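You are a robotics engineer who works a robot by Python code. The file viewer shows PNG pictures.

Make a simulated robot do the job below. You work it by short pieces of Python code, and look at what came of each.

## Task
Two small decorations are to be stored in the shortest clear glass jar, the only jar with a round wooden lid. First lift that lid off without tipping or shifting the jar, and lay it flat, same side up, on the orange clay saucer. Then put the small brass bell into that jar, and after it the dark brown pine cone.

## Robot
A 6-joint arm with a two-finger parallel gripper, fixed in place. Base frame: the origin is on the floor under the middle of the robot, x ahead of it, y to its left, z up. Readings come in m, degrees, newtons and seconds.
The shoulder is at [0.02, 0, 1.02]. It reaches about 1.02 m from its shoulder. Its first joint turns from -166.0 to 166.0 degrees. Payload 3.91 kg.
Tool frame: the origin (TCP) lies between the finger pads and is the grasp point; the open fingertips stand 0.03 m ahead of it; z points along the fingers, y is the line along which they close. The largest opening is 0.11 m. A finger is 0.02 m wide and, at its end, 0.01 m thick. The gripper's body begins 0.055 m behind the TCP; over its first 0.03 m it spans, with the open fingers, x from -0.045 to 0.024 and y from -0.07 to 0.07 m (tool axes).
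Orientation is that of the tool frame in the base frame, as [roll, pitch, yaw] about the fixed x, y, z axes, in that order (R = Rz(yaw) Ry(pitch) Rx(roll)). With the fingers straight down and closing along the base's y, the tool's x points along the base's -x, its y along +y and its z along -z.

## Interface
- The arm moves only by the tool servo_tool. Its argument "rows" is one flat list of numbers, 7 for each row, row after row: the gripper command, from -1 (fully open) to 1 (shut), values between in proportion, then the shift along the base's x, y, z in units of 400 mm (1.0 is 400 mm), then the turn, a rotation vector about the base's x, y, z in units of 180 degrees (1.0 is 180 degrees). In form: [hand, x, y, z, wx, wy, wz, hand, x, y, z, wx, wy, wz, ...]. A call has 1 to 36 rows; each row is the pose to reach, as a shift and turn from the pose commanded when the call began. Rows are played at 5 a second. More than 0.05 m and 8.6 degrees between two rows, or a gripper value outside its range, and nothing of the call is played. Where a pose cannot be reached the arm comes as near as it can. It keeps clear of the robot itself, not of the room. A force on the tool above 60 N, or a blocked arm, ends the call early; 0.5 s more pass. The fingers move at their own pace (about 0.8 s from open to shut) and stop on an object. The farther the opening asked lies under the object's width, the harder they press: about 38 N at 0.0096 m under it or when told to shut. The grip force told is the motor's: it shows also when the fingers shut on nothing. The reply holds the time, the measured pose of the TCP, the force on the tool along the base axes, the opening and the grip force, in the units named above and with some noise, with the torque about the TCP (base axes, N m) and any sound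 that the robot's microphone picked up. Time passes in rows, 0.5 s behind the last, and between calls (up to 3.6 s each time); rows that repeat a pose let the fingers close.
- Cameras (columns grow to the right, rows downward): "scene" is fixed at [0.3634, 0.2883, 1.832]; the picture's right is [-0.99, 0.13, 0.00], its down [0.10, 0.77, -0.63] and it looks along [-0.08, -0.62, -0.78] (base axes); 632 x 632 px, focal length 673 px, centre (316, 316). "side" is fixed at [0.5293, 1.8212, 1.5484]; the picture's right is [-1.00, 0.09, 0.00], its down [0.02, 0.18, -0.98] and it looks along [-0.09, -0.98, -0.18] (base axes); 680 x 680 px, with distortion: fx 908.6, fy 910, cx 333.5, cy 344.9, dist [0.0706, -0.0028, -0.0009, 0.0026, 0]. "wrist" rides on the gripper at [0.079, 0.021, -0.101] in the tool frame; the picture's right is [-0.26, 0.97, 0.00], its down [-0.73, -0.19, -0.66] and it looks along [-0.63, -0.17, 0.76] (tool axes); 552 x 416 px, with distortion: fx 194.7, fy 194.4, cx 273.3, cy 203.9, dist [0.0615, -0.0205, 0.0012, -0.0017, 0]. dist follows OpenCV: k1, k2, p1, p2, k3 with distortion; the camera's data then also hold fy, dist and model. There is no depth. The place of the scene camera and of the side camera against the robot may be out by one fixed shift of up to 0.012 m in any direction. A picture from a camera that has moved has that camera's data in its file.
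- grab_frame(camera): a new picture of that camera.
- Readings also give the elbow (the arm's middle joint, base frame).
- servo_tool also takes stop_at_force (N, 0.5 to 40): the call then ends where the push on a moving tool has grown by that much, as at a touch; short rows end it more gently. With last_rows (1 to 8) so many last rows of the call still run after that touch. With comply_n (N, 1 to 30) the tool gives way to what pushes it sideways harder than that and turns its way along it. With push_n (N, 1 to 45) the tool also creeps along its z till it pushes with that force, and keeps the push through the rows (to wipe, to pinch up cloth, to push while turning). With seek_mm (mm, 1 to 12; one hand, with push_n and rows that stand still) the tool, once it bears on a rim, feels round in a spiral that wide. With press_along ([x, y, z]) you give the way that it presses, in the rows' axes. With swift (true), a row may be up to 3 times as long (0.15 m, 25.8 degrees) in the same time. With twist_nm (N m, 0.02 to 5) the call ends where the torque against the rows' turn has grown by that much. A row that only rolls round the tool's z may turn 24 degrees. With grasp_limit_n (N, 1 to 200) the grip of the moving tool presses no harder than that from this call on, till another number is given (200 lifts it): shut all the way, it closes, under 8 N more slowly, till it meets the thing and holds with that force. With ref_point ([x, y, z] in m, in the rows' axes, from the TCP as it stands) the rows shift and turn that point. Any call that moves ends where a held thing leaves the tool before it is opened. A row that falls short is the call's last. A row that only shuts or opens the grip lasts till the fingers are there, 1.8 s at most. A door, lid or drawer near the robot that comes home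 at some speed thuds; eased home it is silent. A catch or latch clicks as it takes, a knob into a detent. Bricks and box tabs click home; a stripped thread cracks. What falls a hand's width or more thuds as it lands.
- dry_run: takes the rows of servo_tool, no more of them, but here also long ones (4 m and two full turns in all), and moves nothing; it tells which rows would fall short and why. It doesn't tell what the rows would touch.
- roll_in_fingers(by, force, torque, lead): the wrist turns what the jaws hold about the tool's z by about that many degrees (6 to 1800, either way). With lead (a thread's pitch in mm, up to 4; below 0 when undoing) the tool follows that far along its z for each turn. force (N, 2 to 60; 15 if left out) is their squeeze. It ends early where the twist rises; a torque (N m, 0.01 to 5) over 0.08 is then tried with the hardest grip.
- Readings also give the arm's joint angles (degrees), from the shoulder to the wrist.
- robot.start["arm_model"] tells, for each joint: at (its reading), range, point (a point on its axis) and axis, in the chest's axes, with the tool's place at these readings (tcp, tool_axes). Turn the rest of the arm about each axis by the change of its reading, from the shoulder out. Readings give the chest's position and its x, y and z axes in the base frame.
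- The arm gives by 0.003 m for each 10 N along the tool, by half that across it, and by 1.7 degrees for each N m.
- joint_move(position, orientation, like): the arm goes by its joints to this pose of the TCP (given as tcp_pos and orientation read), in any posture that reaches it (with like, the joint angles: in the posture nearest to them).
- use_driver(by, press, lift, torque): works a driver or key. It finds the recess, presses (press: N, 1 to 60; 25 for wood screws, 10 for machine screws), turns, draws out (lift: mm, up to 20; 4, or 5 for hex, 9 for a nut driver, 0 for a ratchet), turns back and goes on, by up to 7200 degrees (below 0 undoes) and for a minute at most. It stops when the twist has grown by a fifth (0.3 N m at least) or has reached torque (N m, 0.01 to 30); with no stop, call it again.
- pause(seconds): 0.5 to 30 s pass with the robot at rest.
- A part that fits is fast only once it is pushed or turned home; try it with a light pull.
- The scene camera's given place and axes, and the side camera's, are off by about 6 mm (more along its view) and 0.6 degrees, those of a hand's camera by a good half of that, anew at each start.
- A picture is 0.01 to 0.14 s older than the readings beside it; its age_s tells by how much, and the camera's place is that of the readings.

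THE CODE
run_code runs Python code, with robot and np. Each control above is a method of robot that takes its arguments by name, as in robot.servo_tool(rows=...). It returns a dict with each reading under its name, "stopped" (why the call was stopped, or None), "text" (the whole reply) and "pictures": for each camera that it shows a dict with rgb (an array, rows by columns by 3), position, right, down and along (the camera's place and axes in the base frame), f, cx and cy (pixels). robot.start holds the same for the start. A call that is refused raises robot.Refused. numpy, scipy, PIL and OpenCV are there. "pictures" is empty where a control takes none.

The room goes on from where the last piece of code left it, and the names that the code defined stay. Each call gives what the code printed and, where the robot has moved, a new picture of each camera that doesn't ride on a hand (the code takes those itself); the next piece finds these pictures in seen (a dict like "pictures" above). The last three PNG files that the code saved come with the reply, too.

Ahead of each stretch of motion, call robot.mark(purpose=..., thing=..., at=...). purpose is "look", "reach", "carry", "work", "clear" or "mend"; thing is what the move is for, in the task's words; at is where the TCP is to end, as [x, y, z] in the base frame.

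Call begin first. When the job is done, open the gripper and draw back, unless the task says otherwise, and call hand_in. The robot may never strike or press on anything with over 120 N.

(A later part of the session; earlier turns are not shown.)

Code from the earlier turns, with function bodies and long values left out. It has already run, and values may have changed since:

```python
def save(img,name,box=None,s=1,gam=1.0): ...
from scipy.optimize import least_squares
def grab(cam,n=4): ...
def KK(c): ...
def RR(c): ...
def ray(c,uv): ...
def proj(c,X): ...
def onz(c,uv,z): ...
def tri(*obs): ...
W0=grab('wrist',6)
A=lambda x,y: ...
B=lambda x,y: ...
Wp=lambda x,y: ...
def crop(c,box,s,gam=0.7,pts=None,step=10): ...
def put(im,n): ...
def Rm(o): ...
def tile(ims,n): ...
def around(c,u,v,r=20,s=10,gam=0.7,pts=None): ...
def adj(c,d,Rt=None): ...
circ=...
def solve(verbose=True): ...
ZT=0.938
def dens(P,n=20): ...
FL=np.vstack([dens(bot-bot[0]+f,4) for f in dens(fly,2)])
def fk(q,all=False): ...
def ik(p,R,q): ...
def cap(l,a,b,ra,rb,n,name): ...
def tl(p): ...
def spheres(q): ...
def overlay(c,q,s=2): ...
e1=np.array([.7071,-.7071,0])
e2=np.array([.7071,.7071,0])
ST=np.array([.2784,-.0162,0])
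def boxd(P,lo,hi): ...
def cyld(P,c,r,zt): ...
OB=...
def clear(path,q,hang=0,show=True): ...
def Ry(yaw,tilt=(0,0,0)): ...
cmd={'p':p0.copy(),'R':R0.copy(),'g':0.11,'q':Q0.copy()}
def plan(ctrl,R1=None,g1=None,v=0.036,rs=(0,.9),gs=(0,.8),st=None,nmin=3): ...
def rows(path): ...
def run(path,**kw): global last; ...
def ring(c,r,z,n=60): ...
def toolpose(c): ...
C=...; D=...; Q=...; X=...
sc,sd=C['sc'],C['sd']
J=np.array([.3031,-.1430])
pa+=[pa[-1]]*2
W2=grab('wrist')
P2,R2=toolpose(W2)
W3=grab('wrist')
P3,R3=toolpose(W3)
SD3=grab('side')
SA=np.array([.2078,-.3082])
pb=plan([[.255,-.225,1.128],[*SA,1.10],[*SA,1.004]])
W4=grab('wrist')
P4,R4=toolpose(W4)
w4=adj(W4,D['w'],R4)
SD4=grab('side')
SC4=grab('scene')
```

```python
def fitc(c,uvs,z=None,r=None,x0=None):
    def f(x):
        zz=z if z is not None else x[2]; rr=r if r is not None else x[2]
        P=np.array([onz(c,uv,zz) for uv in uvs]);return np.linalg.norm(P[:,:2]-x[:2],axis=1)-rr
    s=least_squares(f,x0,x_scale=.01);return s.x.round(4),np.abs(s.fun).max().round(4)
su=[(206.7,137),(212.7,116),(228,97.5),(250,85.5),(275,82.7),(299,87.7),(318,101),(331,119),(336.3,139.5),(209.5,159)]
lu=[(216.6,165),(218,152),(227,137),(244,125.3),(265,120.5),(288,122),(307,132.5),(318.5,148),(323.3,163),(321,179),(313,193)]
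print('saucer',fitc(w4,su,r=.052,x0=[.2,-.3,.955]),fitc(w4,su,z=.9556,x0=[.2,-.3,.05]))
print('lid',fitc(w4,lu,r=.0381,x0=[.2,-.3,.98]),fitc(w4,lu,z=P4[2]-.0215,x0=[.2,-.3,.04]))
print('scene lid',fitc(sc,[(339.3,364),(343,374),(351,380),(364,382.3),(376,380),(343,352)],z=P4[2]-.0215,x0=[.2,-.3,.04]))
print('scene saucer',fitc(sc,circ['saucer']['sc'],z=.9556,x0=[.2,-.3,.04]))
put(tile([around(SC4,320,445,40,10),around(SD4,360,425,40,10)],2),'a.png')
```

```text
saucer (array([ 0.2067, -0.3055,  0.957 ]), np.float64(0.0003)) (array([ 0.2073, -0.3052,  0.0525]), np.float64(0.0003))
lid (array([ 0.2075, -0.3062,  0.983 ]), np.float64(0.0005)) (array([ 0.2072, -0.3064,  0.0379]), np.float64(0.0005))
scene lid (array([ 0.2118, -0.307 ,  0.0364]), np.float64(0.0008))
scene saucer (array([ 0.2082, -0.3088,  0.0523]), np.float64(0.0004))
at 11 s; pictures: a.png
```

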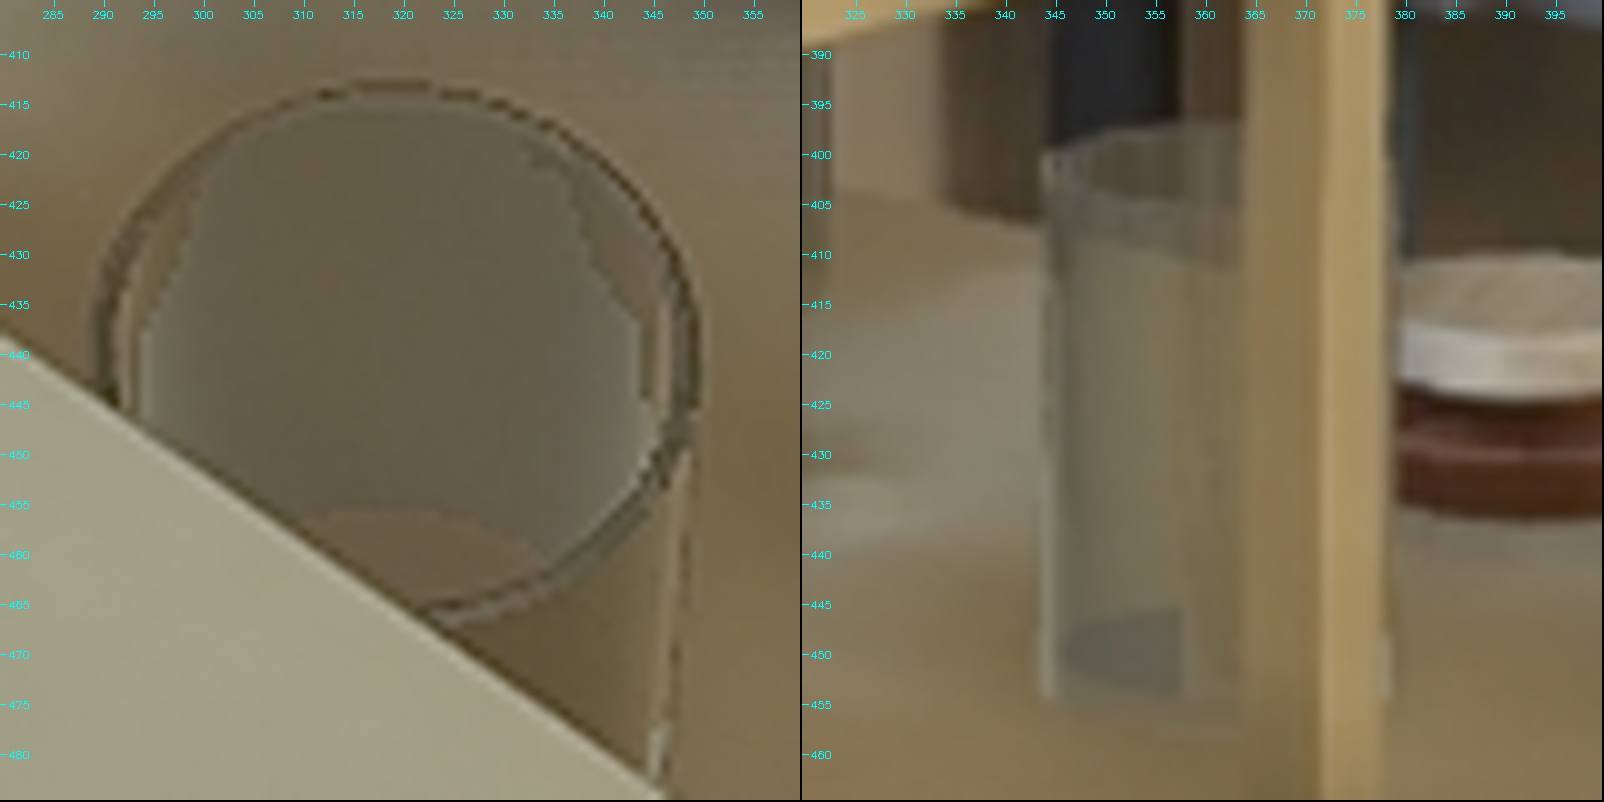

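```python
SA2=SA+[-.0008,.0006]
zs=[1.0,.996,.9925,.99,.988,.9865,.985,.9838,.9826,.9814,.9802,.979]
r=run([(np.r_[SA2,z],cmd['R'],cmd['g']) for z in zs],stop_at_force=2.5)
W5=grab('wrist');P5,R5=toolpose(W5);print(P5)
put(crop(W5,(150,60,400,260),5,.9),'w.png')
put(tile([around(grab('scene'),364,365,50,6),around(grab('side'),393,415,37,8)],2),'a.png')
```

```text
time: 12.9
tcp_pos: [0.2071, -0.3086, 0.9904]
orientation: [-179.9, -0.2, -135.0]
wrist_force: [-0.6, 0.2, 1.3]
torque: [-0.03, 0.02, 0.04]
finger_gap: 0.081
gripper_force: 18.2
joint angles: [58.7, 9.8, 0.0, 113.5, -0.1, 56.5, -103.7]
elbow: [0.0395, -0.0345, 1.4404]
joints allow a turn about the tool's z of: [270.0, -60.0]
chest position: [0.0, -0.0005, 1.0192]
chest axes: [[1.0, 0.0, 0.0], [0.0, 1.0, 0.0], [0.0, 0.0, 1.0]]
stopped in row 6: the force on the tool changed by as much as was asked; the commanded pose now lies on the row's line, as far along as the tool got
[ 0.20770723 -0.30592458  0.98917982]
at 13 s; pictures: scene, side, w.png, a.png
```

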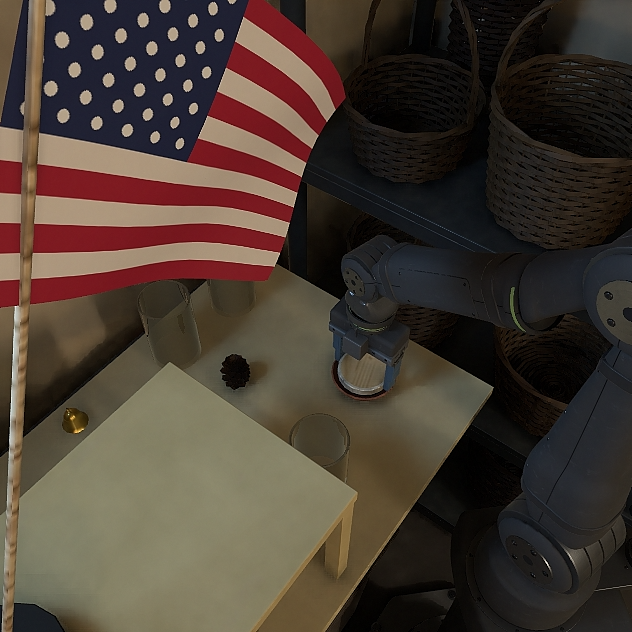

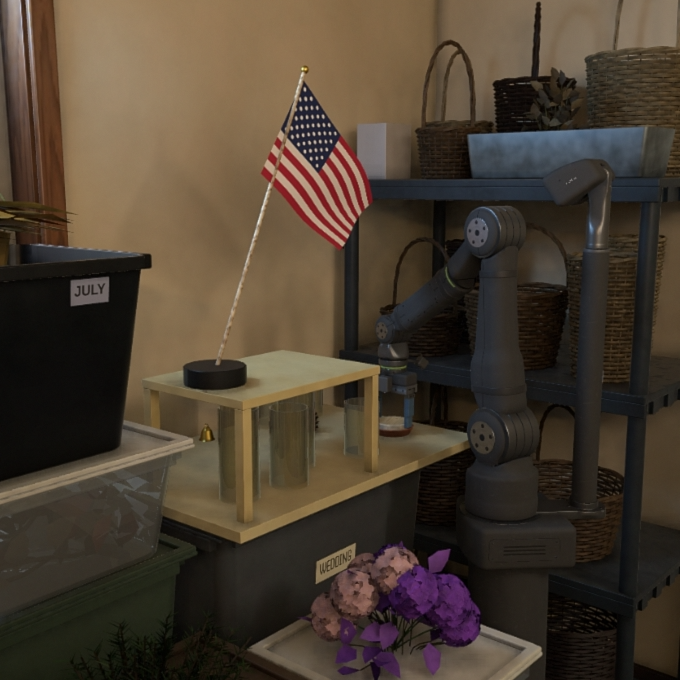

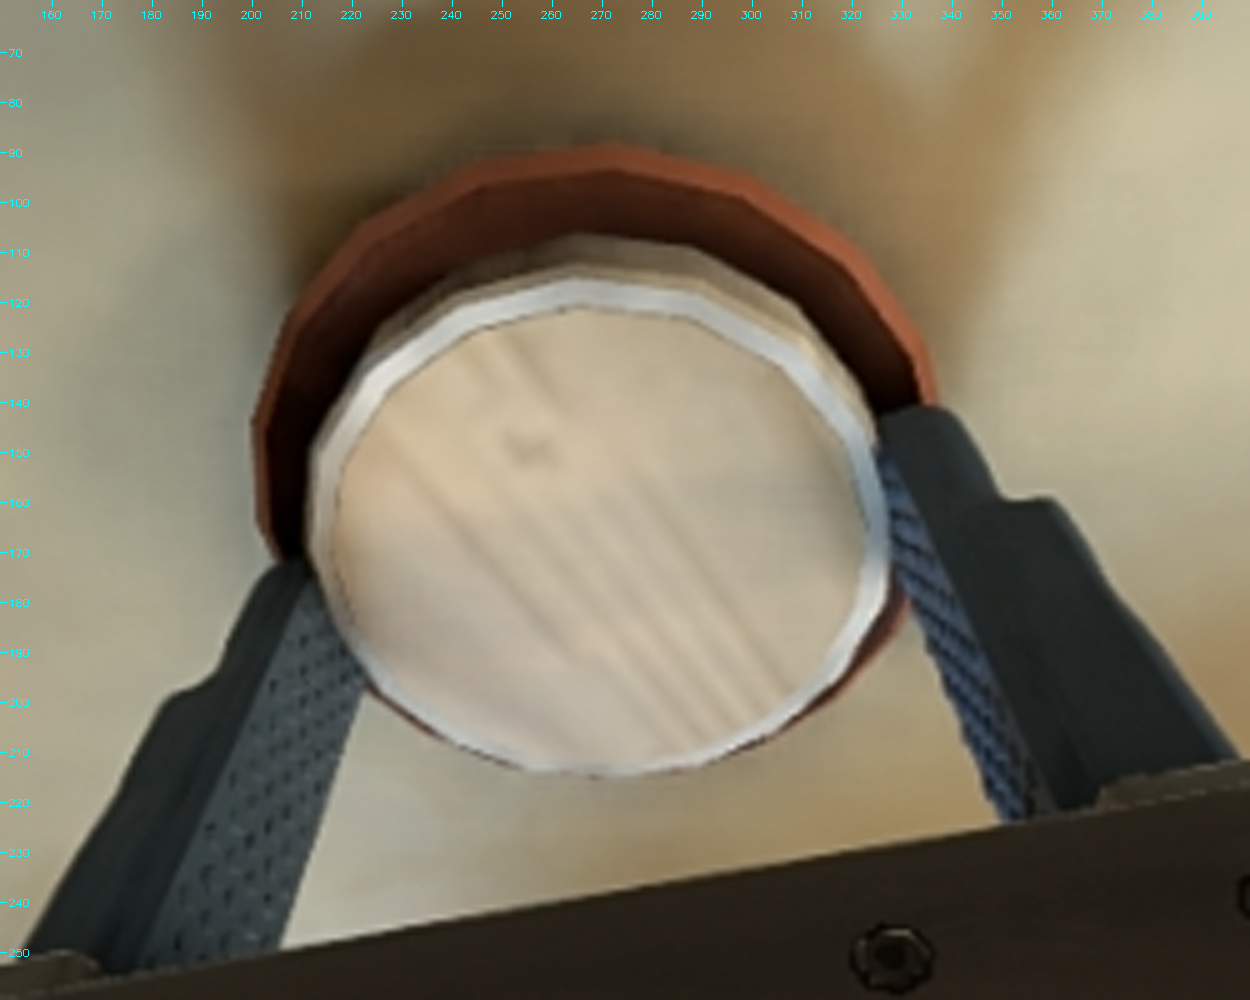

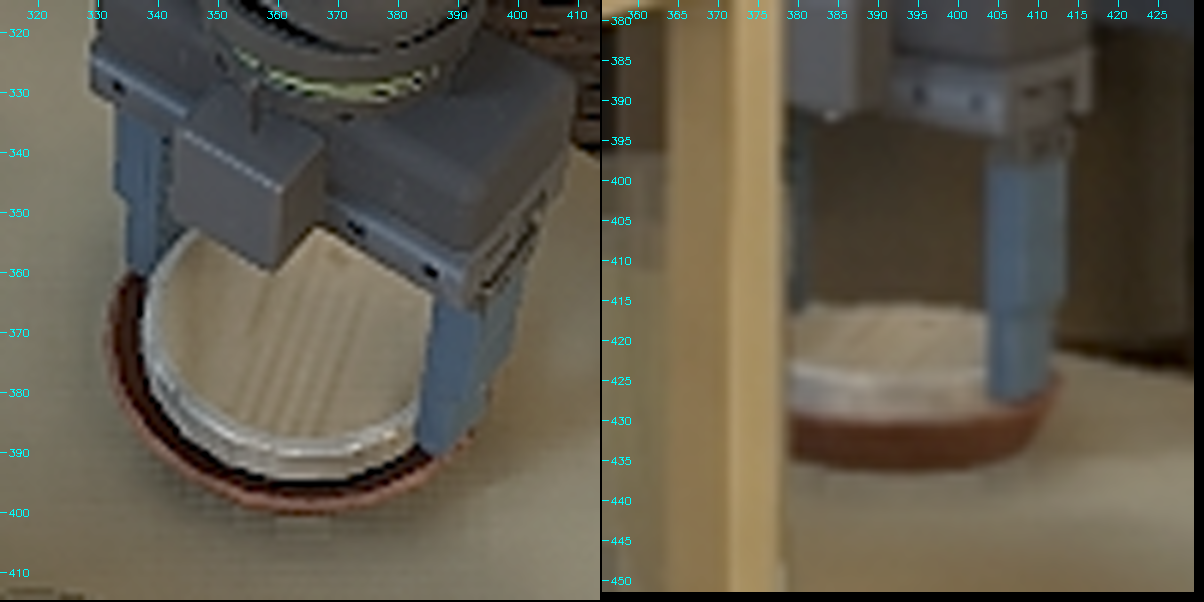

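```python
cmd['p']=np.r_[SA2,.9885];cmd['R']=Ry(225)
robot.mark(purpose='clear',thing='round wooden lid',at=[.207,-.308,1.02])
r=run([(cmd['p'],cmd['R'],.09)])
W6=grab('wrist');P6,R6=toolpose(W6);print(P6)
put(crop(W6,(150,60,400,260),5,.9),'w.png')
put(tile([around(grab('scene'),364,365,50,6),around(grab('side'),393,415,37,8)],2),'a.png')
put(crop(W6,(0,0,552,300),2.5,.8,step=20),'b.png')
```

```text
time: 13.7
tcp_pos: [0.2071, -0.3086, 0.9904]
orientation: [-179.9, -0.2, -135.0]
wrist_force: [0.2, 0.2, -0.1]
mean force: [-0.13, 0.02, -0.19]
torque: [-0.01, -0.01, -0.01]
finger_gap: 0.09
gripper_force: 0.1
joint angles: [58.7, 9.8, 0.0, 113.5, -0.1, 56.5, -103.7]
elbow: [0.0395, -0.0345, 1.4404]
joints allow a turn about the tool's z of: [270.0, -60.0]
chest position: [0.0, -0.0005, 1.0192]
chest axes: [[1.0, 0.0, 0.0], [0.0, 1.0, 0.0], [0.0, 0.0, 1.0]]
[ 0.20780687 -0.30601161  0.98918018]
at 14 s; pictures: scene, side, w.png, a.png, b.png
```

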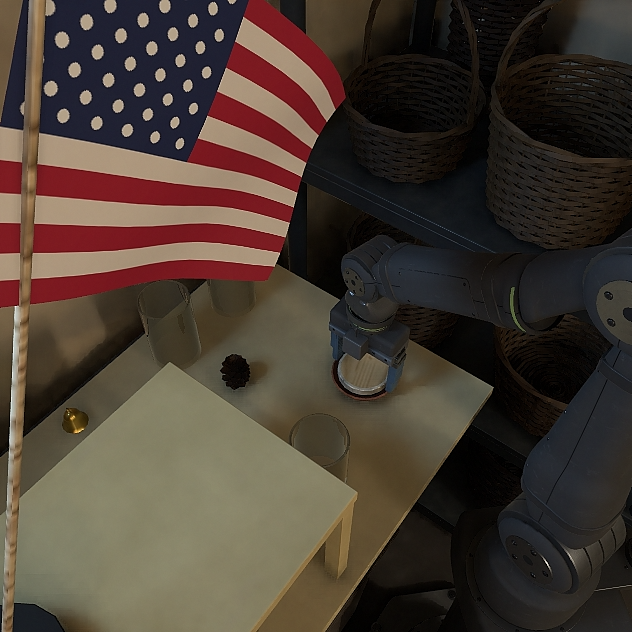

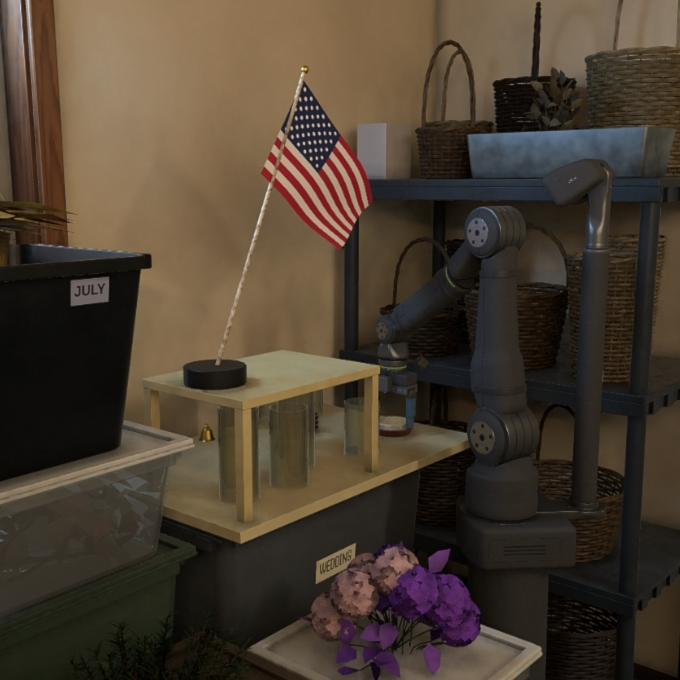

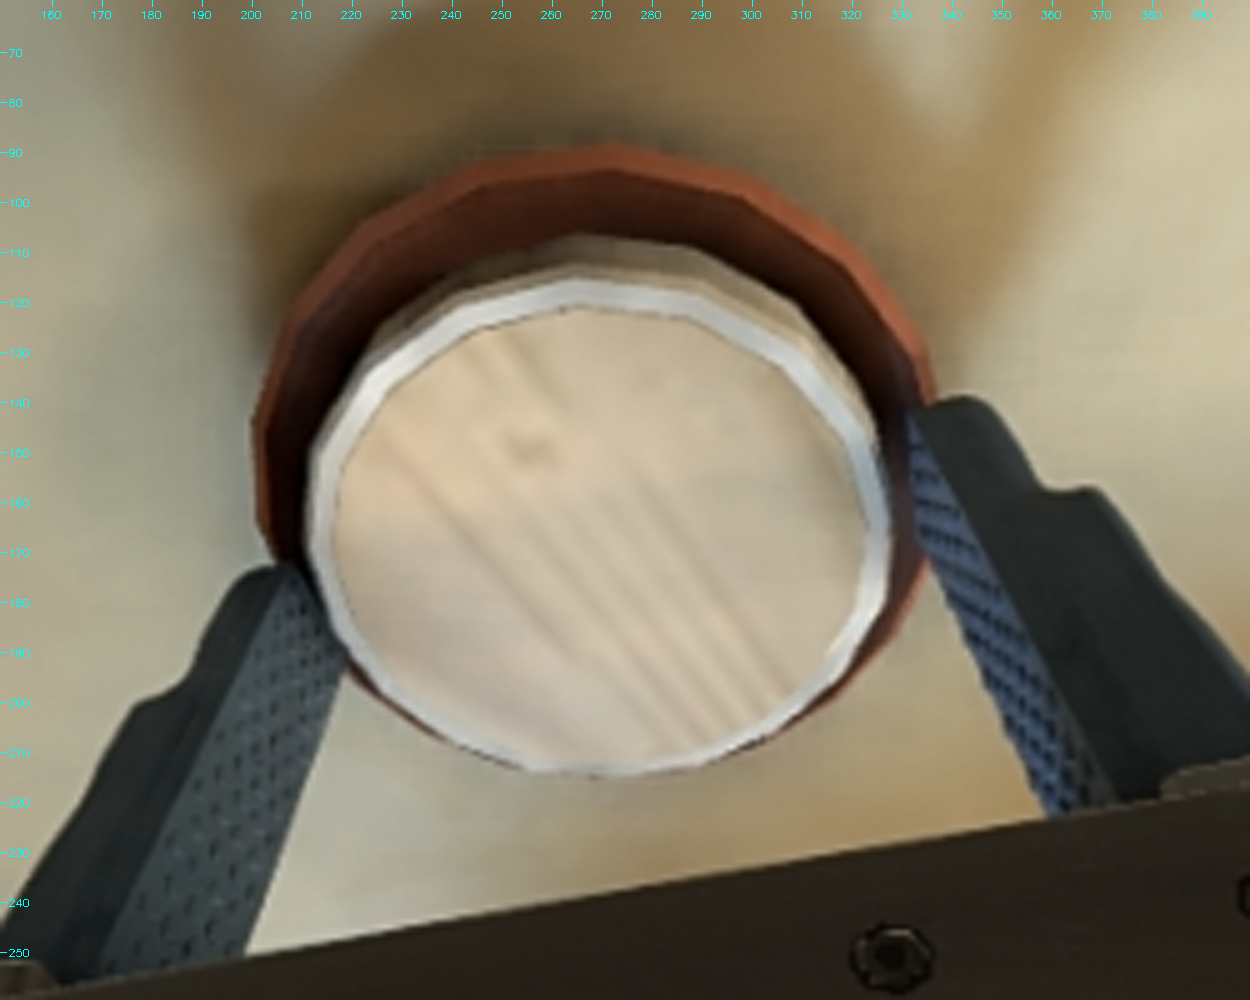

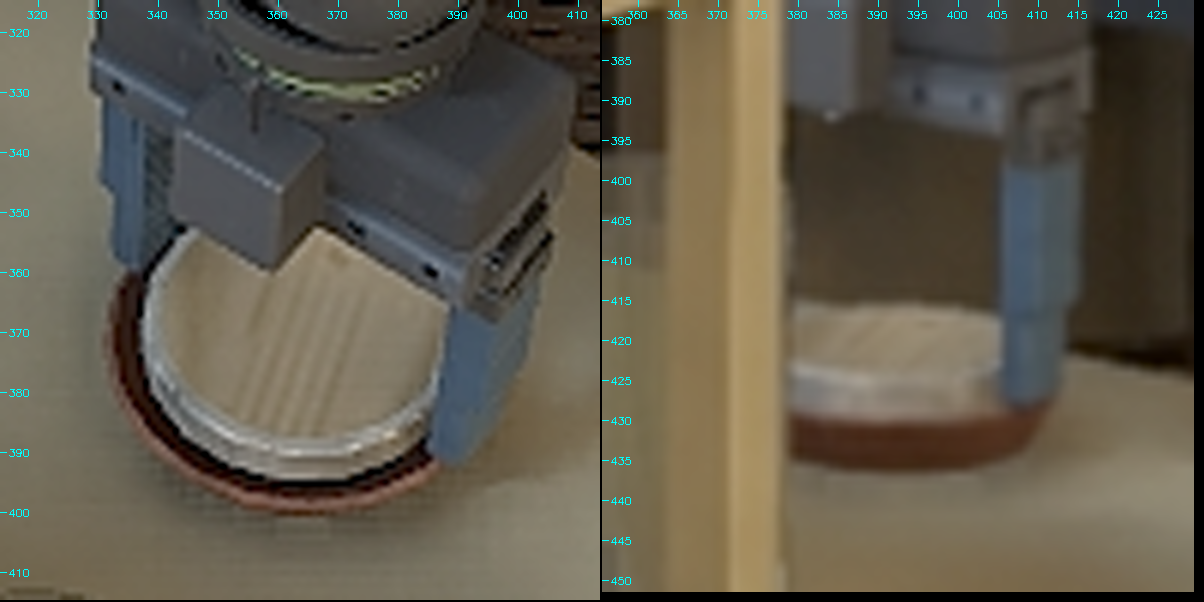

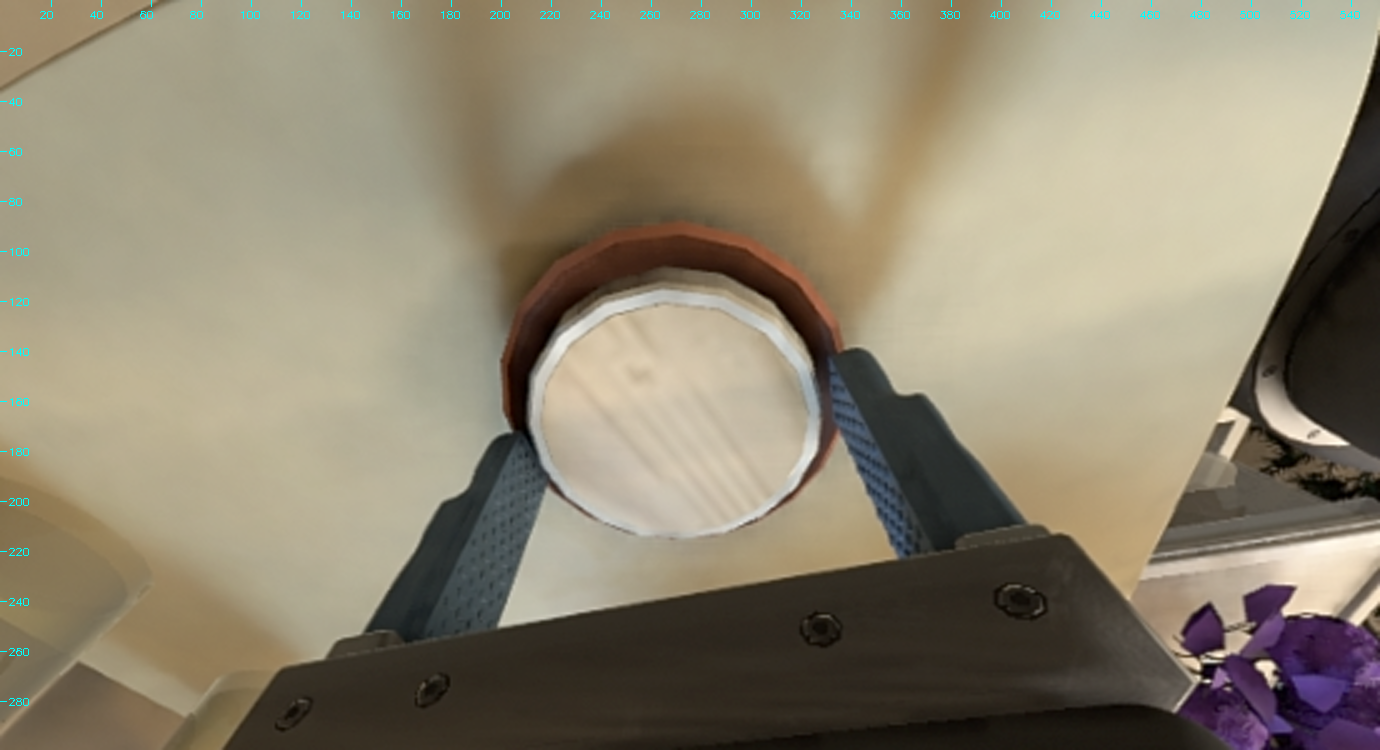

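```python
w0=C['w0'];w1=C['w1']
L=lambda P:np.round([(P-ST)@e1,(P-ST)@e2],3)
for z in(0,.08,.12): print(z,[ (onz(w0,p,z).round(3),L(onz(w0,p,z))) for p in[(207.5,109),(232,121.5)]])
print('table back',[L(onz(sc,p,ZT)) for p in[(0,455),(30,432),(66,401),(140,338),(206,283)]],[L(onz(w1,p,ZT)) for p in[(45,180),(131,249)]])
BL=np.array([.6583,-.2893])
for yaw in(225,200,180):
    pc=plan([[*SA2,1.10],[.36,-.325,1.125],[.52,-.335,1.125],[*BL+[-.01,-.005],1.11],[*BL,1.03]],Ry(yaw),g1=.055,gs=(.15,.7),rs=(.1,.9),v=.042);print(len(pc));clear(pc,cmd['q'])
put(crop(W0,(100,40,300,260),5,.7),'w.png')
```

```text
0 [(array([ 0.333, -0.849,  0.   ]), array([ 0.627, -0.55 ])), (array([ 0.448, -0.723,  0.   ]), array([ 0.62, -0.38]))]
0.08 [(array([ 0.318, -0.819,  0.08 ]), array([ 0.595, -0.54 ])), (array([ 0.426, -0.7  ,  0.08 ]), array([ 0.588, -0.379]))]
0.12 [(array([ 0.31 , -0.804,  0.12 ]), array([ 0.58 , -0.534])), (array([ 0.415, -0.689,  0.12 ]), array([ 0.572, -0.379]))]
table back [array([0.506, 0.179]), array([0.503, 0.128]), array([0.503, 0.059]), array([ 0.502, -0.097]), array([ 0.499, -0.255])] [array([ 0.505, -0.058]), array([0.508, 0.142])]
23
{'flag': (0.028, 'fore', 15), 'stand': (0.039, 'fore', 22), 'jarA': (0.012, 'finger', 12), 'jarB': (0.097, 'finger', 10), 'jar': (0.097, 'box', 0), 'cone': (0.089, 'finger', 9)} q [ 24.4  50.7   0.   45.5   0.   83.8 -69.4]
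23
{'flag': (0.028, 'fore', 15), 'stand': (0.039, 'fore', 22), 'jarA': (0.012, 'finger', 13), 'jarB': (0.091, 'finger', 10), 'jar': (0.097, 'box', 0), 'cone': (0.089, 'finger', 9)} q [ 24.3  50.7   0.   45.5   0.   83.8 -44.3]
23
{'flag': (0.028, 'fore', 15), 'stand': (0.039, 'fore', 22), 'jarA': (0.01, 'finger', 13), 'jarB': (0.088, 'finger', 10), 'jar': (0.095, 'finger', 8), 'cone': (0.09, 'finger', 9)} q [ 24.3  50.7   0.   45.5   0.   83.8 -24.3]
at 14 s; pictures: w.png
```

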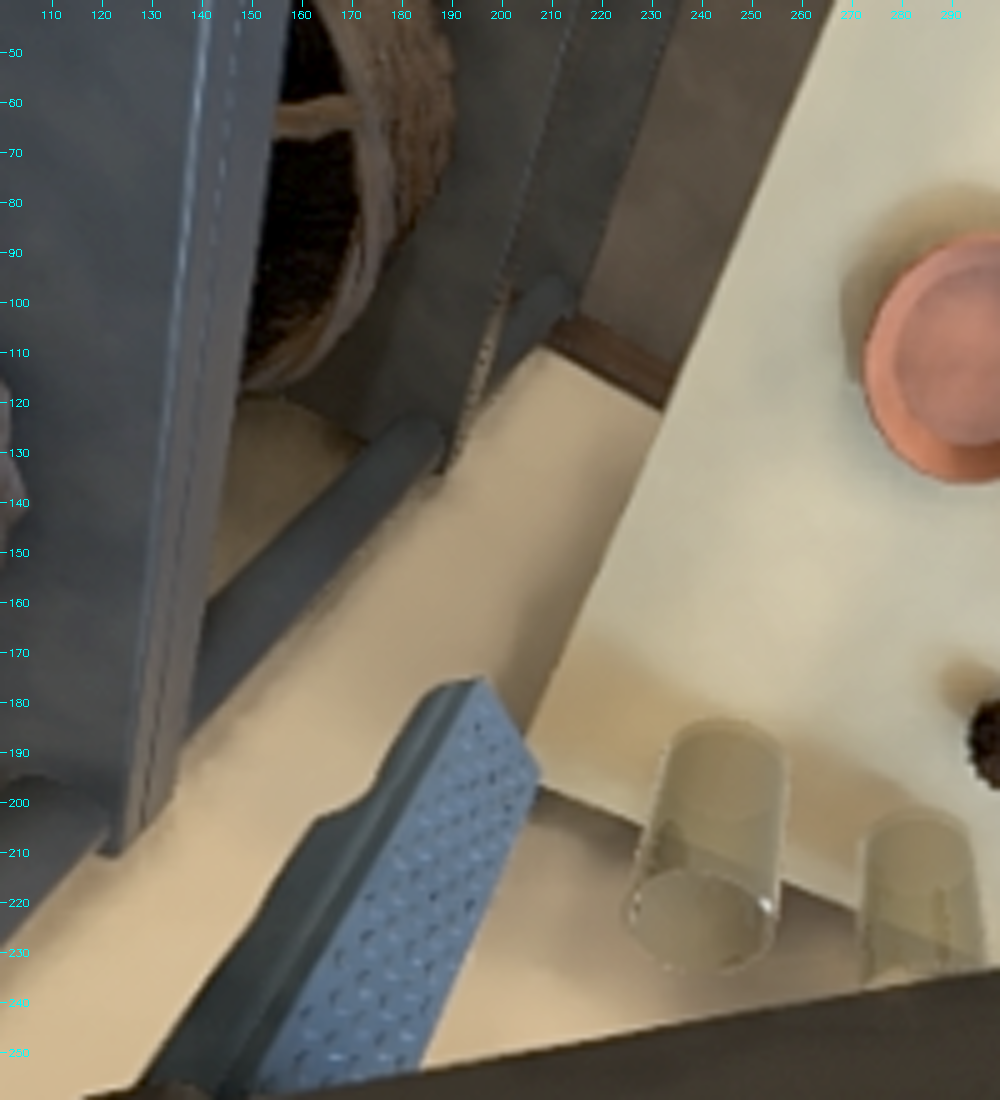

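```python
OB['wall']=lambda P:.57-(P-ST)@e1
res=[]
for yaw in(225,210):
 for y in(-.30,-.31,-.32):
  for z in(1.09,1.105,1.12):
   for z2 in(1.07,1.09):
    pc=plan([[*SA2,1.09],[.38,y,z],[.53,y,z],[*BL+[-.015,-.004],z2],[*BL,1.025]],Ry(yaw),g1=.05,gs=(.12,.5),rs=(.1,.9),v=.042)
    b,_=clear(pc,cmd['q'],show=False);res.append((min(v[0] for v in b.values()),yaw,y,z,z2,{k:b[k] for k in('flag','stand','jarA','wall')}))
for r_ in sorted(res,key=lambda t:-t[0])[:10]:print(r_)
```

```text
(0.025, 225, -0.3, 1.12, 1.07, {'flag': (0.025, 'fore', 13), 'stand': (0.026, 'body', 12), 'jarA': (0.029, 'finger', 11), 'wall': (0.028, 'body', 20)})
(0.023, 225, -0.3, 1.12, 1.09, {'flag': (0.023, 'fore', 13), 'stand': (0.029, 'body', 12), 'jarA': (0.03, 'finger', 12), 'wall': (0.028, 'body', 21)})
(0.023, 210, -0.3, 1.12, 1.09, {'flag': (0.023, 'fore', 13), 'stand': (0.023, 'body', 12), 'jarA': (0.026, 'finger', 12), 'wall': (0.03, 'body', 21)})
(0.022, 225, -0.3, 1.105, 1.09, {'flag': (0.027, 'fore', 14), 'stand': (0.022, 'body', 12), 'jarA': (0.025, 'finger', 11), 'wall': (0.028, 'body', 20)})
(0.022, 225, -0.31, 1.12, 1.09, {'flag': (0.025, 'fore', 13), 'stand': (0.036, 'fore', 21), 'jarA': (0.022, 'finger', 12), 'wall': (0.028, 'body', 21)})
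(0.021, 225, -0.3, 1.105, 1.07, {'flag': (0.028, 'fore', 13), 'stand': (0.021, 'body', 12), 'jarA': (0.025, 'finger', 11), 'wall': (0.028, 'body', 20)})
(0.021, 225, -0.31, 1.12, 1.07, {'flag': (0.027, 'fore', 13), 'stand': (0.035, 'body', 13), 'jarA': (0.021, 'finger', 12), 'wall': (0.028, 'body', 21)})
(0.021, 210, -0.3, 1.12, 1.07, {'flag': (0.025, 'fore', 13), 'stand': (0.021, 'body', 12), 'jarA': (0.026, 'finger', 11), 'wall': (0.03, 'body', 20)})
(0.02, 225, -0.3, 1.09, 1.07, {'flag': (0.03, 'fore', 15), 'stand': (0.02, 'body', 12), 'jarA': (0.025, 'finger', 11), 'wall': (0.028, 'body', 20)})
(0.02, 225, -0.3, 1.09, 1.09, {'flag': (0.028, 'fore', 14), 'stand': (0.02, 'body', 12), 'jarA': (0.024, 'finger', 11), 'wall': (0.028, 'body', 20)})
at 14 s; pictures: none, as the robot has not moved
```

```python
from scipy.spatial import cKDTree
from scipy.optimize import minimize
import time
kt=cKDTree(FL);OB['flag']=lambda P:kt.query(P)[0]
def mk(x,v=.042): return plan([[*SA2,1.09],[.38,x[0],x[1]],[x[2],x[3],x[4]],[x[5],x[6],x[7]],[*BL,1.022]],Ry(225),g1=.05,gs=(.12,.5),rs=(.1,.9),v=v)
def cost(x):
    b,_=clear(mk(x),cmd['q'],show=False);d=np.array([b[k][0] for k in('flag','stand','jarA','cone')]+[b['wall'][0]+.008]);return np.log(np.exp(-d*400).sum())/400
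x=np.array([-.31,1.12,.53,-.305,1.12,.645,-.295,1.06]);t=time.time()
s=minimize(cost,x,method='Nelder-Mead',options=dict(maxfev=200,initial_simplex=np.vstack([x,x+.015*np.eye(8)])));print(time.time()-t,s.x.round(3))
pc=mk(s.x);print(len(pc));clear(mk(s.x,.015),cmd['q']);print(np.array([p for p,_,_ in pc]).round(3))
```

```text
4.728227853775024 [-0.282  1.14   0.526 -0.31   1.117  0.634 -0.3    1.047]
22
{'flag': (0.027, 'fore', 35), 'stand': (0.03, 'body', 37), 'jarA': (0.028, 'finger', 36), 'jarB': (0.138, 'finger', 25), 'jar': (0.08, 'finger', 23), 'cone': (0.095, 'finger', 24), 'wall': (0.028, 'body', 58)} q [ 24.4  51.    0.   46.2   0.   82.8 -69.4]
[[ 0.207 -0.308  0.991]
 [ 0.207 -0.308  1.   ]
 [ 0.209 -0.307  1.014]
 [ 0.212 -0.307  1.033]
 [ 0.22  -0.306  1.056]
 [ 0.235 -0.303  1.08 ]
 [ 0.26  -0.3    1.101]
 [ 0.292 -0.295  1.115]
 [ 0.328 -0.29   1.124]
 [ 0.367 -0.288  1.13 ]
 [ 0.408 -0.29   1.132]
 [ 0.447 -0.295  1.13 ]
 [ 0.486 -0.301  1.122]
 [ 0.522 -0.305  1.111]
 [ 0.554 -0.306  1.097]
 [ 0.582 -0.305  1.081]
 [ 0.606 -0.302  1.065]
 [ 0.625 -0.299  1.051]
 [ 0.64  -0.296  1.039]
 [ 0.65  -0.292  1.03 ]
 [ 0.656 -0.29   1.024]
 [ 0.658 -0.289  1.022]]
at 14 s; pictures: none, as the robot has not moved
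```

```python
xb=s.x.copy()
pc=mk(xb,.036)
dr=robot.dry_run(rows=rows(pc))['text'];print(dr)
assert 'every row' in dr
robot.mark(purpose='reach',thing='small brass bell',at=[.658,-.289,.984])
r=run(pc)
time.sleep(.5)
W7=grab('wrist');P7,R7=toolpose(W7);print(P7);w7=adj(W7,D['w'],R7)
put(crop(W7,(190,80,350,240),7,.9,proj(w7,np.vstack([ring(BL,.019,ZT),[X['belltop']]]))),'w.png')
SC7=grab('scene');SD7=grab('side')
put(tile([around(SC7,75,410,50,6),around(SD7,207,425,37,8)],2),'a.png')
put(crop(SD7,(150,220,430,420),4),'b.png')
```

```text
every row is in reach
time: 19.1
tcp_pos: [0.6578, -0.2892, 1.0224]
orientation: [-179.9, -0.1, -135.1]
wrist_force: [0.2, 0.6, -0.5]
torque: [-0.04, 0.0, 0.0]
finger_gap: 0.05
gripper_force: 0.0
joint angles: [24.3, 51.1, 0.0, 46.1, -0.2, 82.8, -69.2]
elbow: [0.2999, -0.1285, 1.3078]
joints allow a turn about the tool's z of: [240.0, -100.0]
chest position: [0.0, -0.0005, 1.0192]
chest axes: [[1.0, 0.0, 0.0], [0.0, 1.0, 0.0], [0.0, 0.0, 1.0]]
[ 0.65883687 -0.28743095  1.02374157]
at 19 s; pictures: scene, side, w.png, a.png, b.png
```

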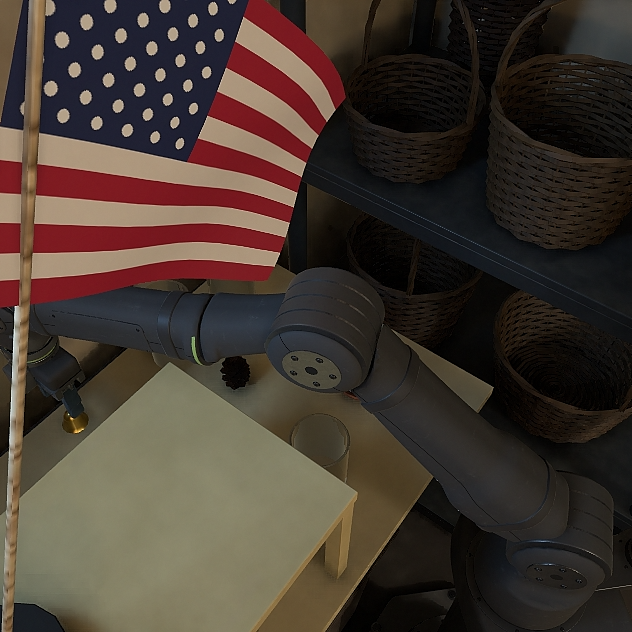

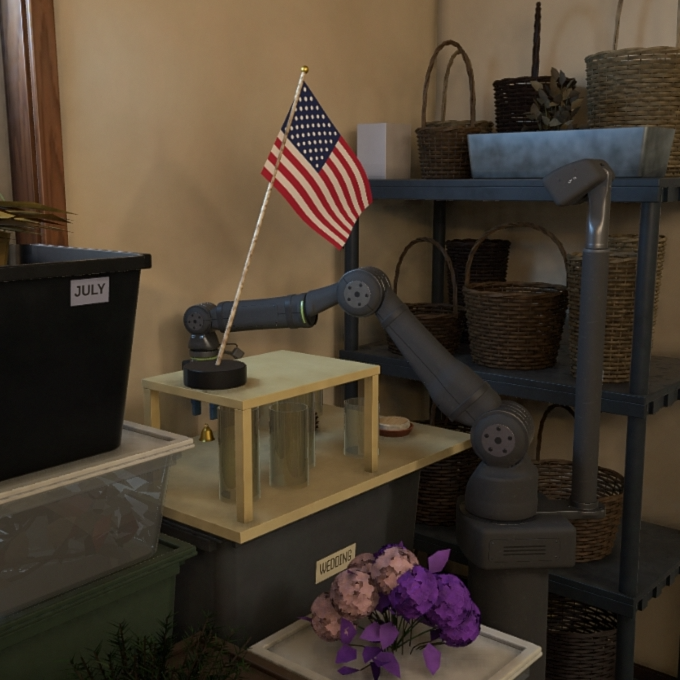

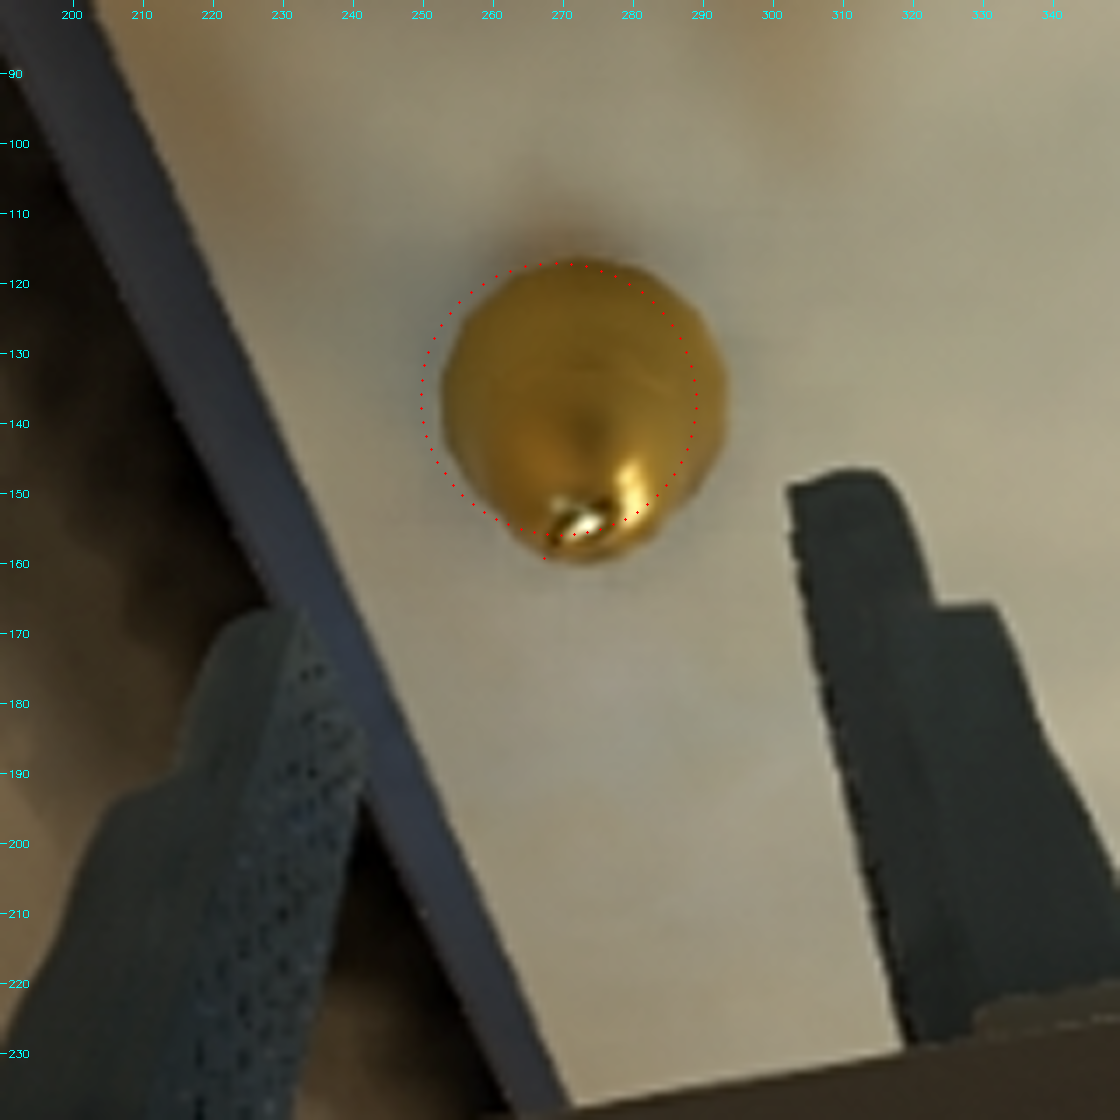

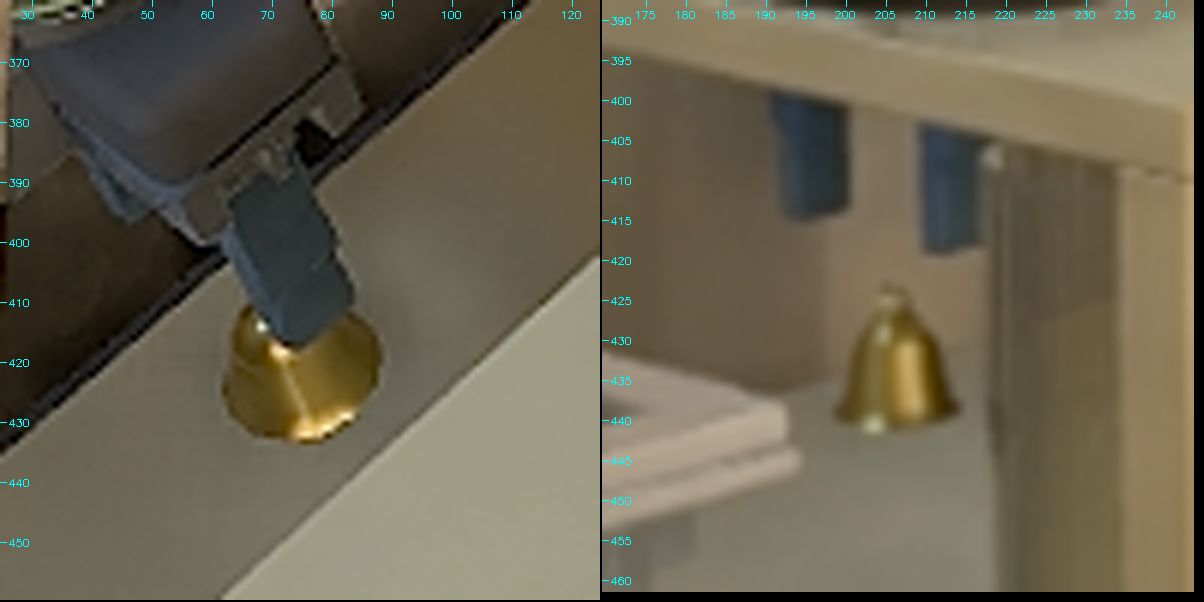

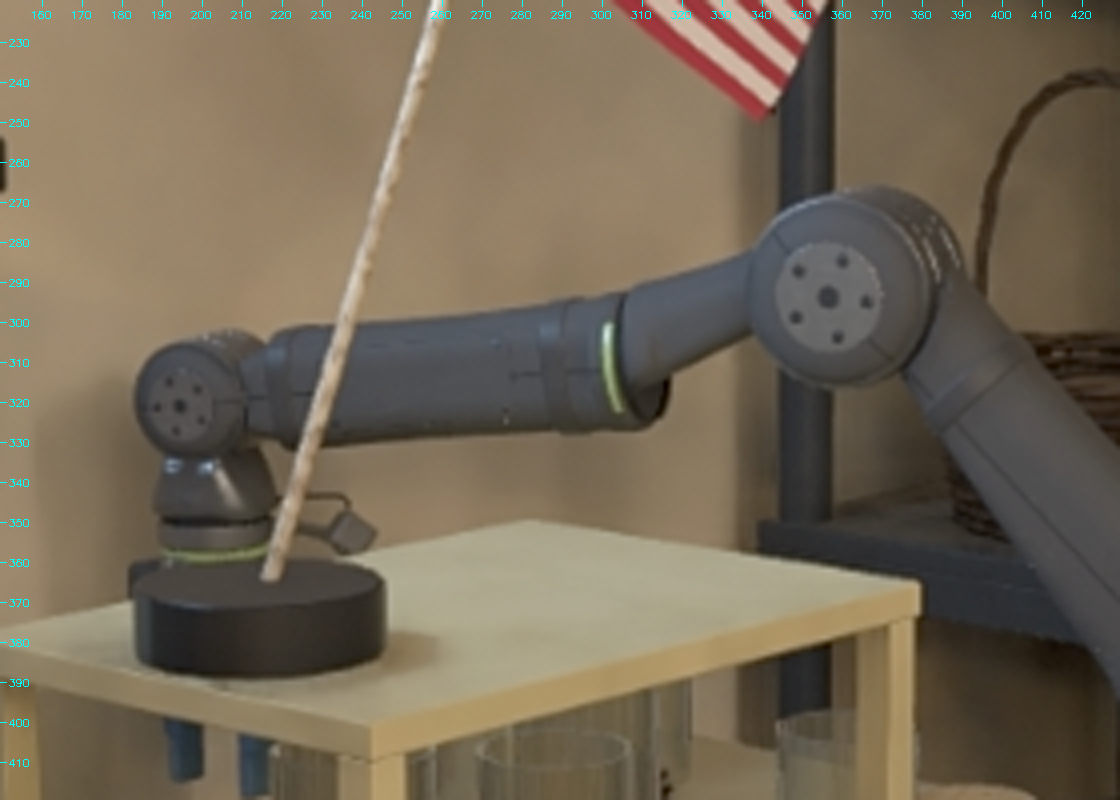

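```python
bu=[(252.6,136),(255,126),(262,119.3),(272,116.3),(282,118),(290,124.5),(293.7,135),(292,143),(254,143.5)]
print(fitc(w7,bu,z=.9395,x0=[.65,-.29,.02]),fitc(w7,bu,z=.942,x0=[.65,-.29,.02]))
print(tri((w7,(272.8,156.5)),(sd,(205.6,423.2)),(sc,(66.6,408))))
def intool(c,P,R,uv,x):
    o,d=ray(c,uv);o=R.T@(o-P);d=R.T@d;return (o+d*(x-o[0])/d[0]).round(4)
for uv in[(302,149),(316.5,148),(323,166),(331.5,166),(338,183),(350,210),(319,229)]:print(uv,intool(w7,P7,R7,uv,.01))
print('jar outer',fitc(sc,[(288.3,438),(319,412.5),(349.7,440),(325,467.2),(299,418.7),(340,420.5),(340,461.3)],z=1.06,x0=[.3,-.14,.04]))
print('jar inner',fitc(sc,[(291.3,438),(346.8,440),(325,464.7),(338,459.3),(319,415.3)],z=1.06,x0=[.3,-.14,.04]))
# finger outline model on the wrist picture
pp=[[.01,s*(.025+t),z] for s in(-1,1) for t in(0,.01,.015,.02) for z in np.arange(.03,-.056,-.005)]
put(crop(W7,(160,130,400,280),5.5,.5,proj(w7,P7+np.array(pp)@R7.T)),'w.png')
pp=[[x,s*(.0405+t),z] for s in(1,) for x in(-.01,) for t in(0,.01,.015,.02) for z in np.arange(.03,-.056,-.01)]
put(tile([around(SC4,392,365,28,12,.6,proj(sc,P4+np.array(pp)@R4.T)),around(SD4,405,402,24,14,.6,proj(sd,P4+np.array(pp)@R4.T))],2),'a.png')
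```

```text
(array([ 0.6557, -0.2866,  0.0196]), np.float64(0.0003)) (array([ 0.6548, -0.2871,  0.0193]), np.float64(0.0003))
(array([ 0.6578, -0.2877,  0.9791]), [[-2.4, 2.4], [0.6, -0.1], [0.9, 0.8]])
(302, 149) [0.01   0.0266 0.03  ]
(316.5, 148) [0.01   0.0361 0.0262]
(323, 166) [0.01   0.036  0.0023]
(331.5, 166) [0.01   0.0405 0.0003]
(338, 183) [ 0.01    0.0401 -0.0166]
(350, 210) [ 0.01    0.0402 -0.037 ]
(319, 229) [ 0.01    0.0256 -0.0447]
jar outer (array([ 0.3033, -0.1428,  0.0402]), np.float64(0.0007))
jar inner (array([ 0.3031, -0.1425,  0.0363]), np.float64(0.0005))
at 19 s; pictures: w.png, a.png
```

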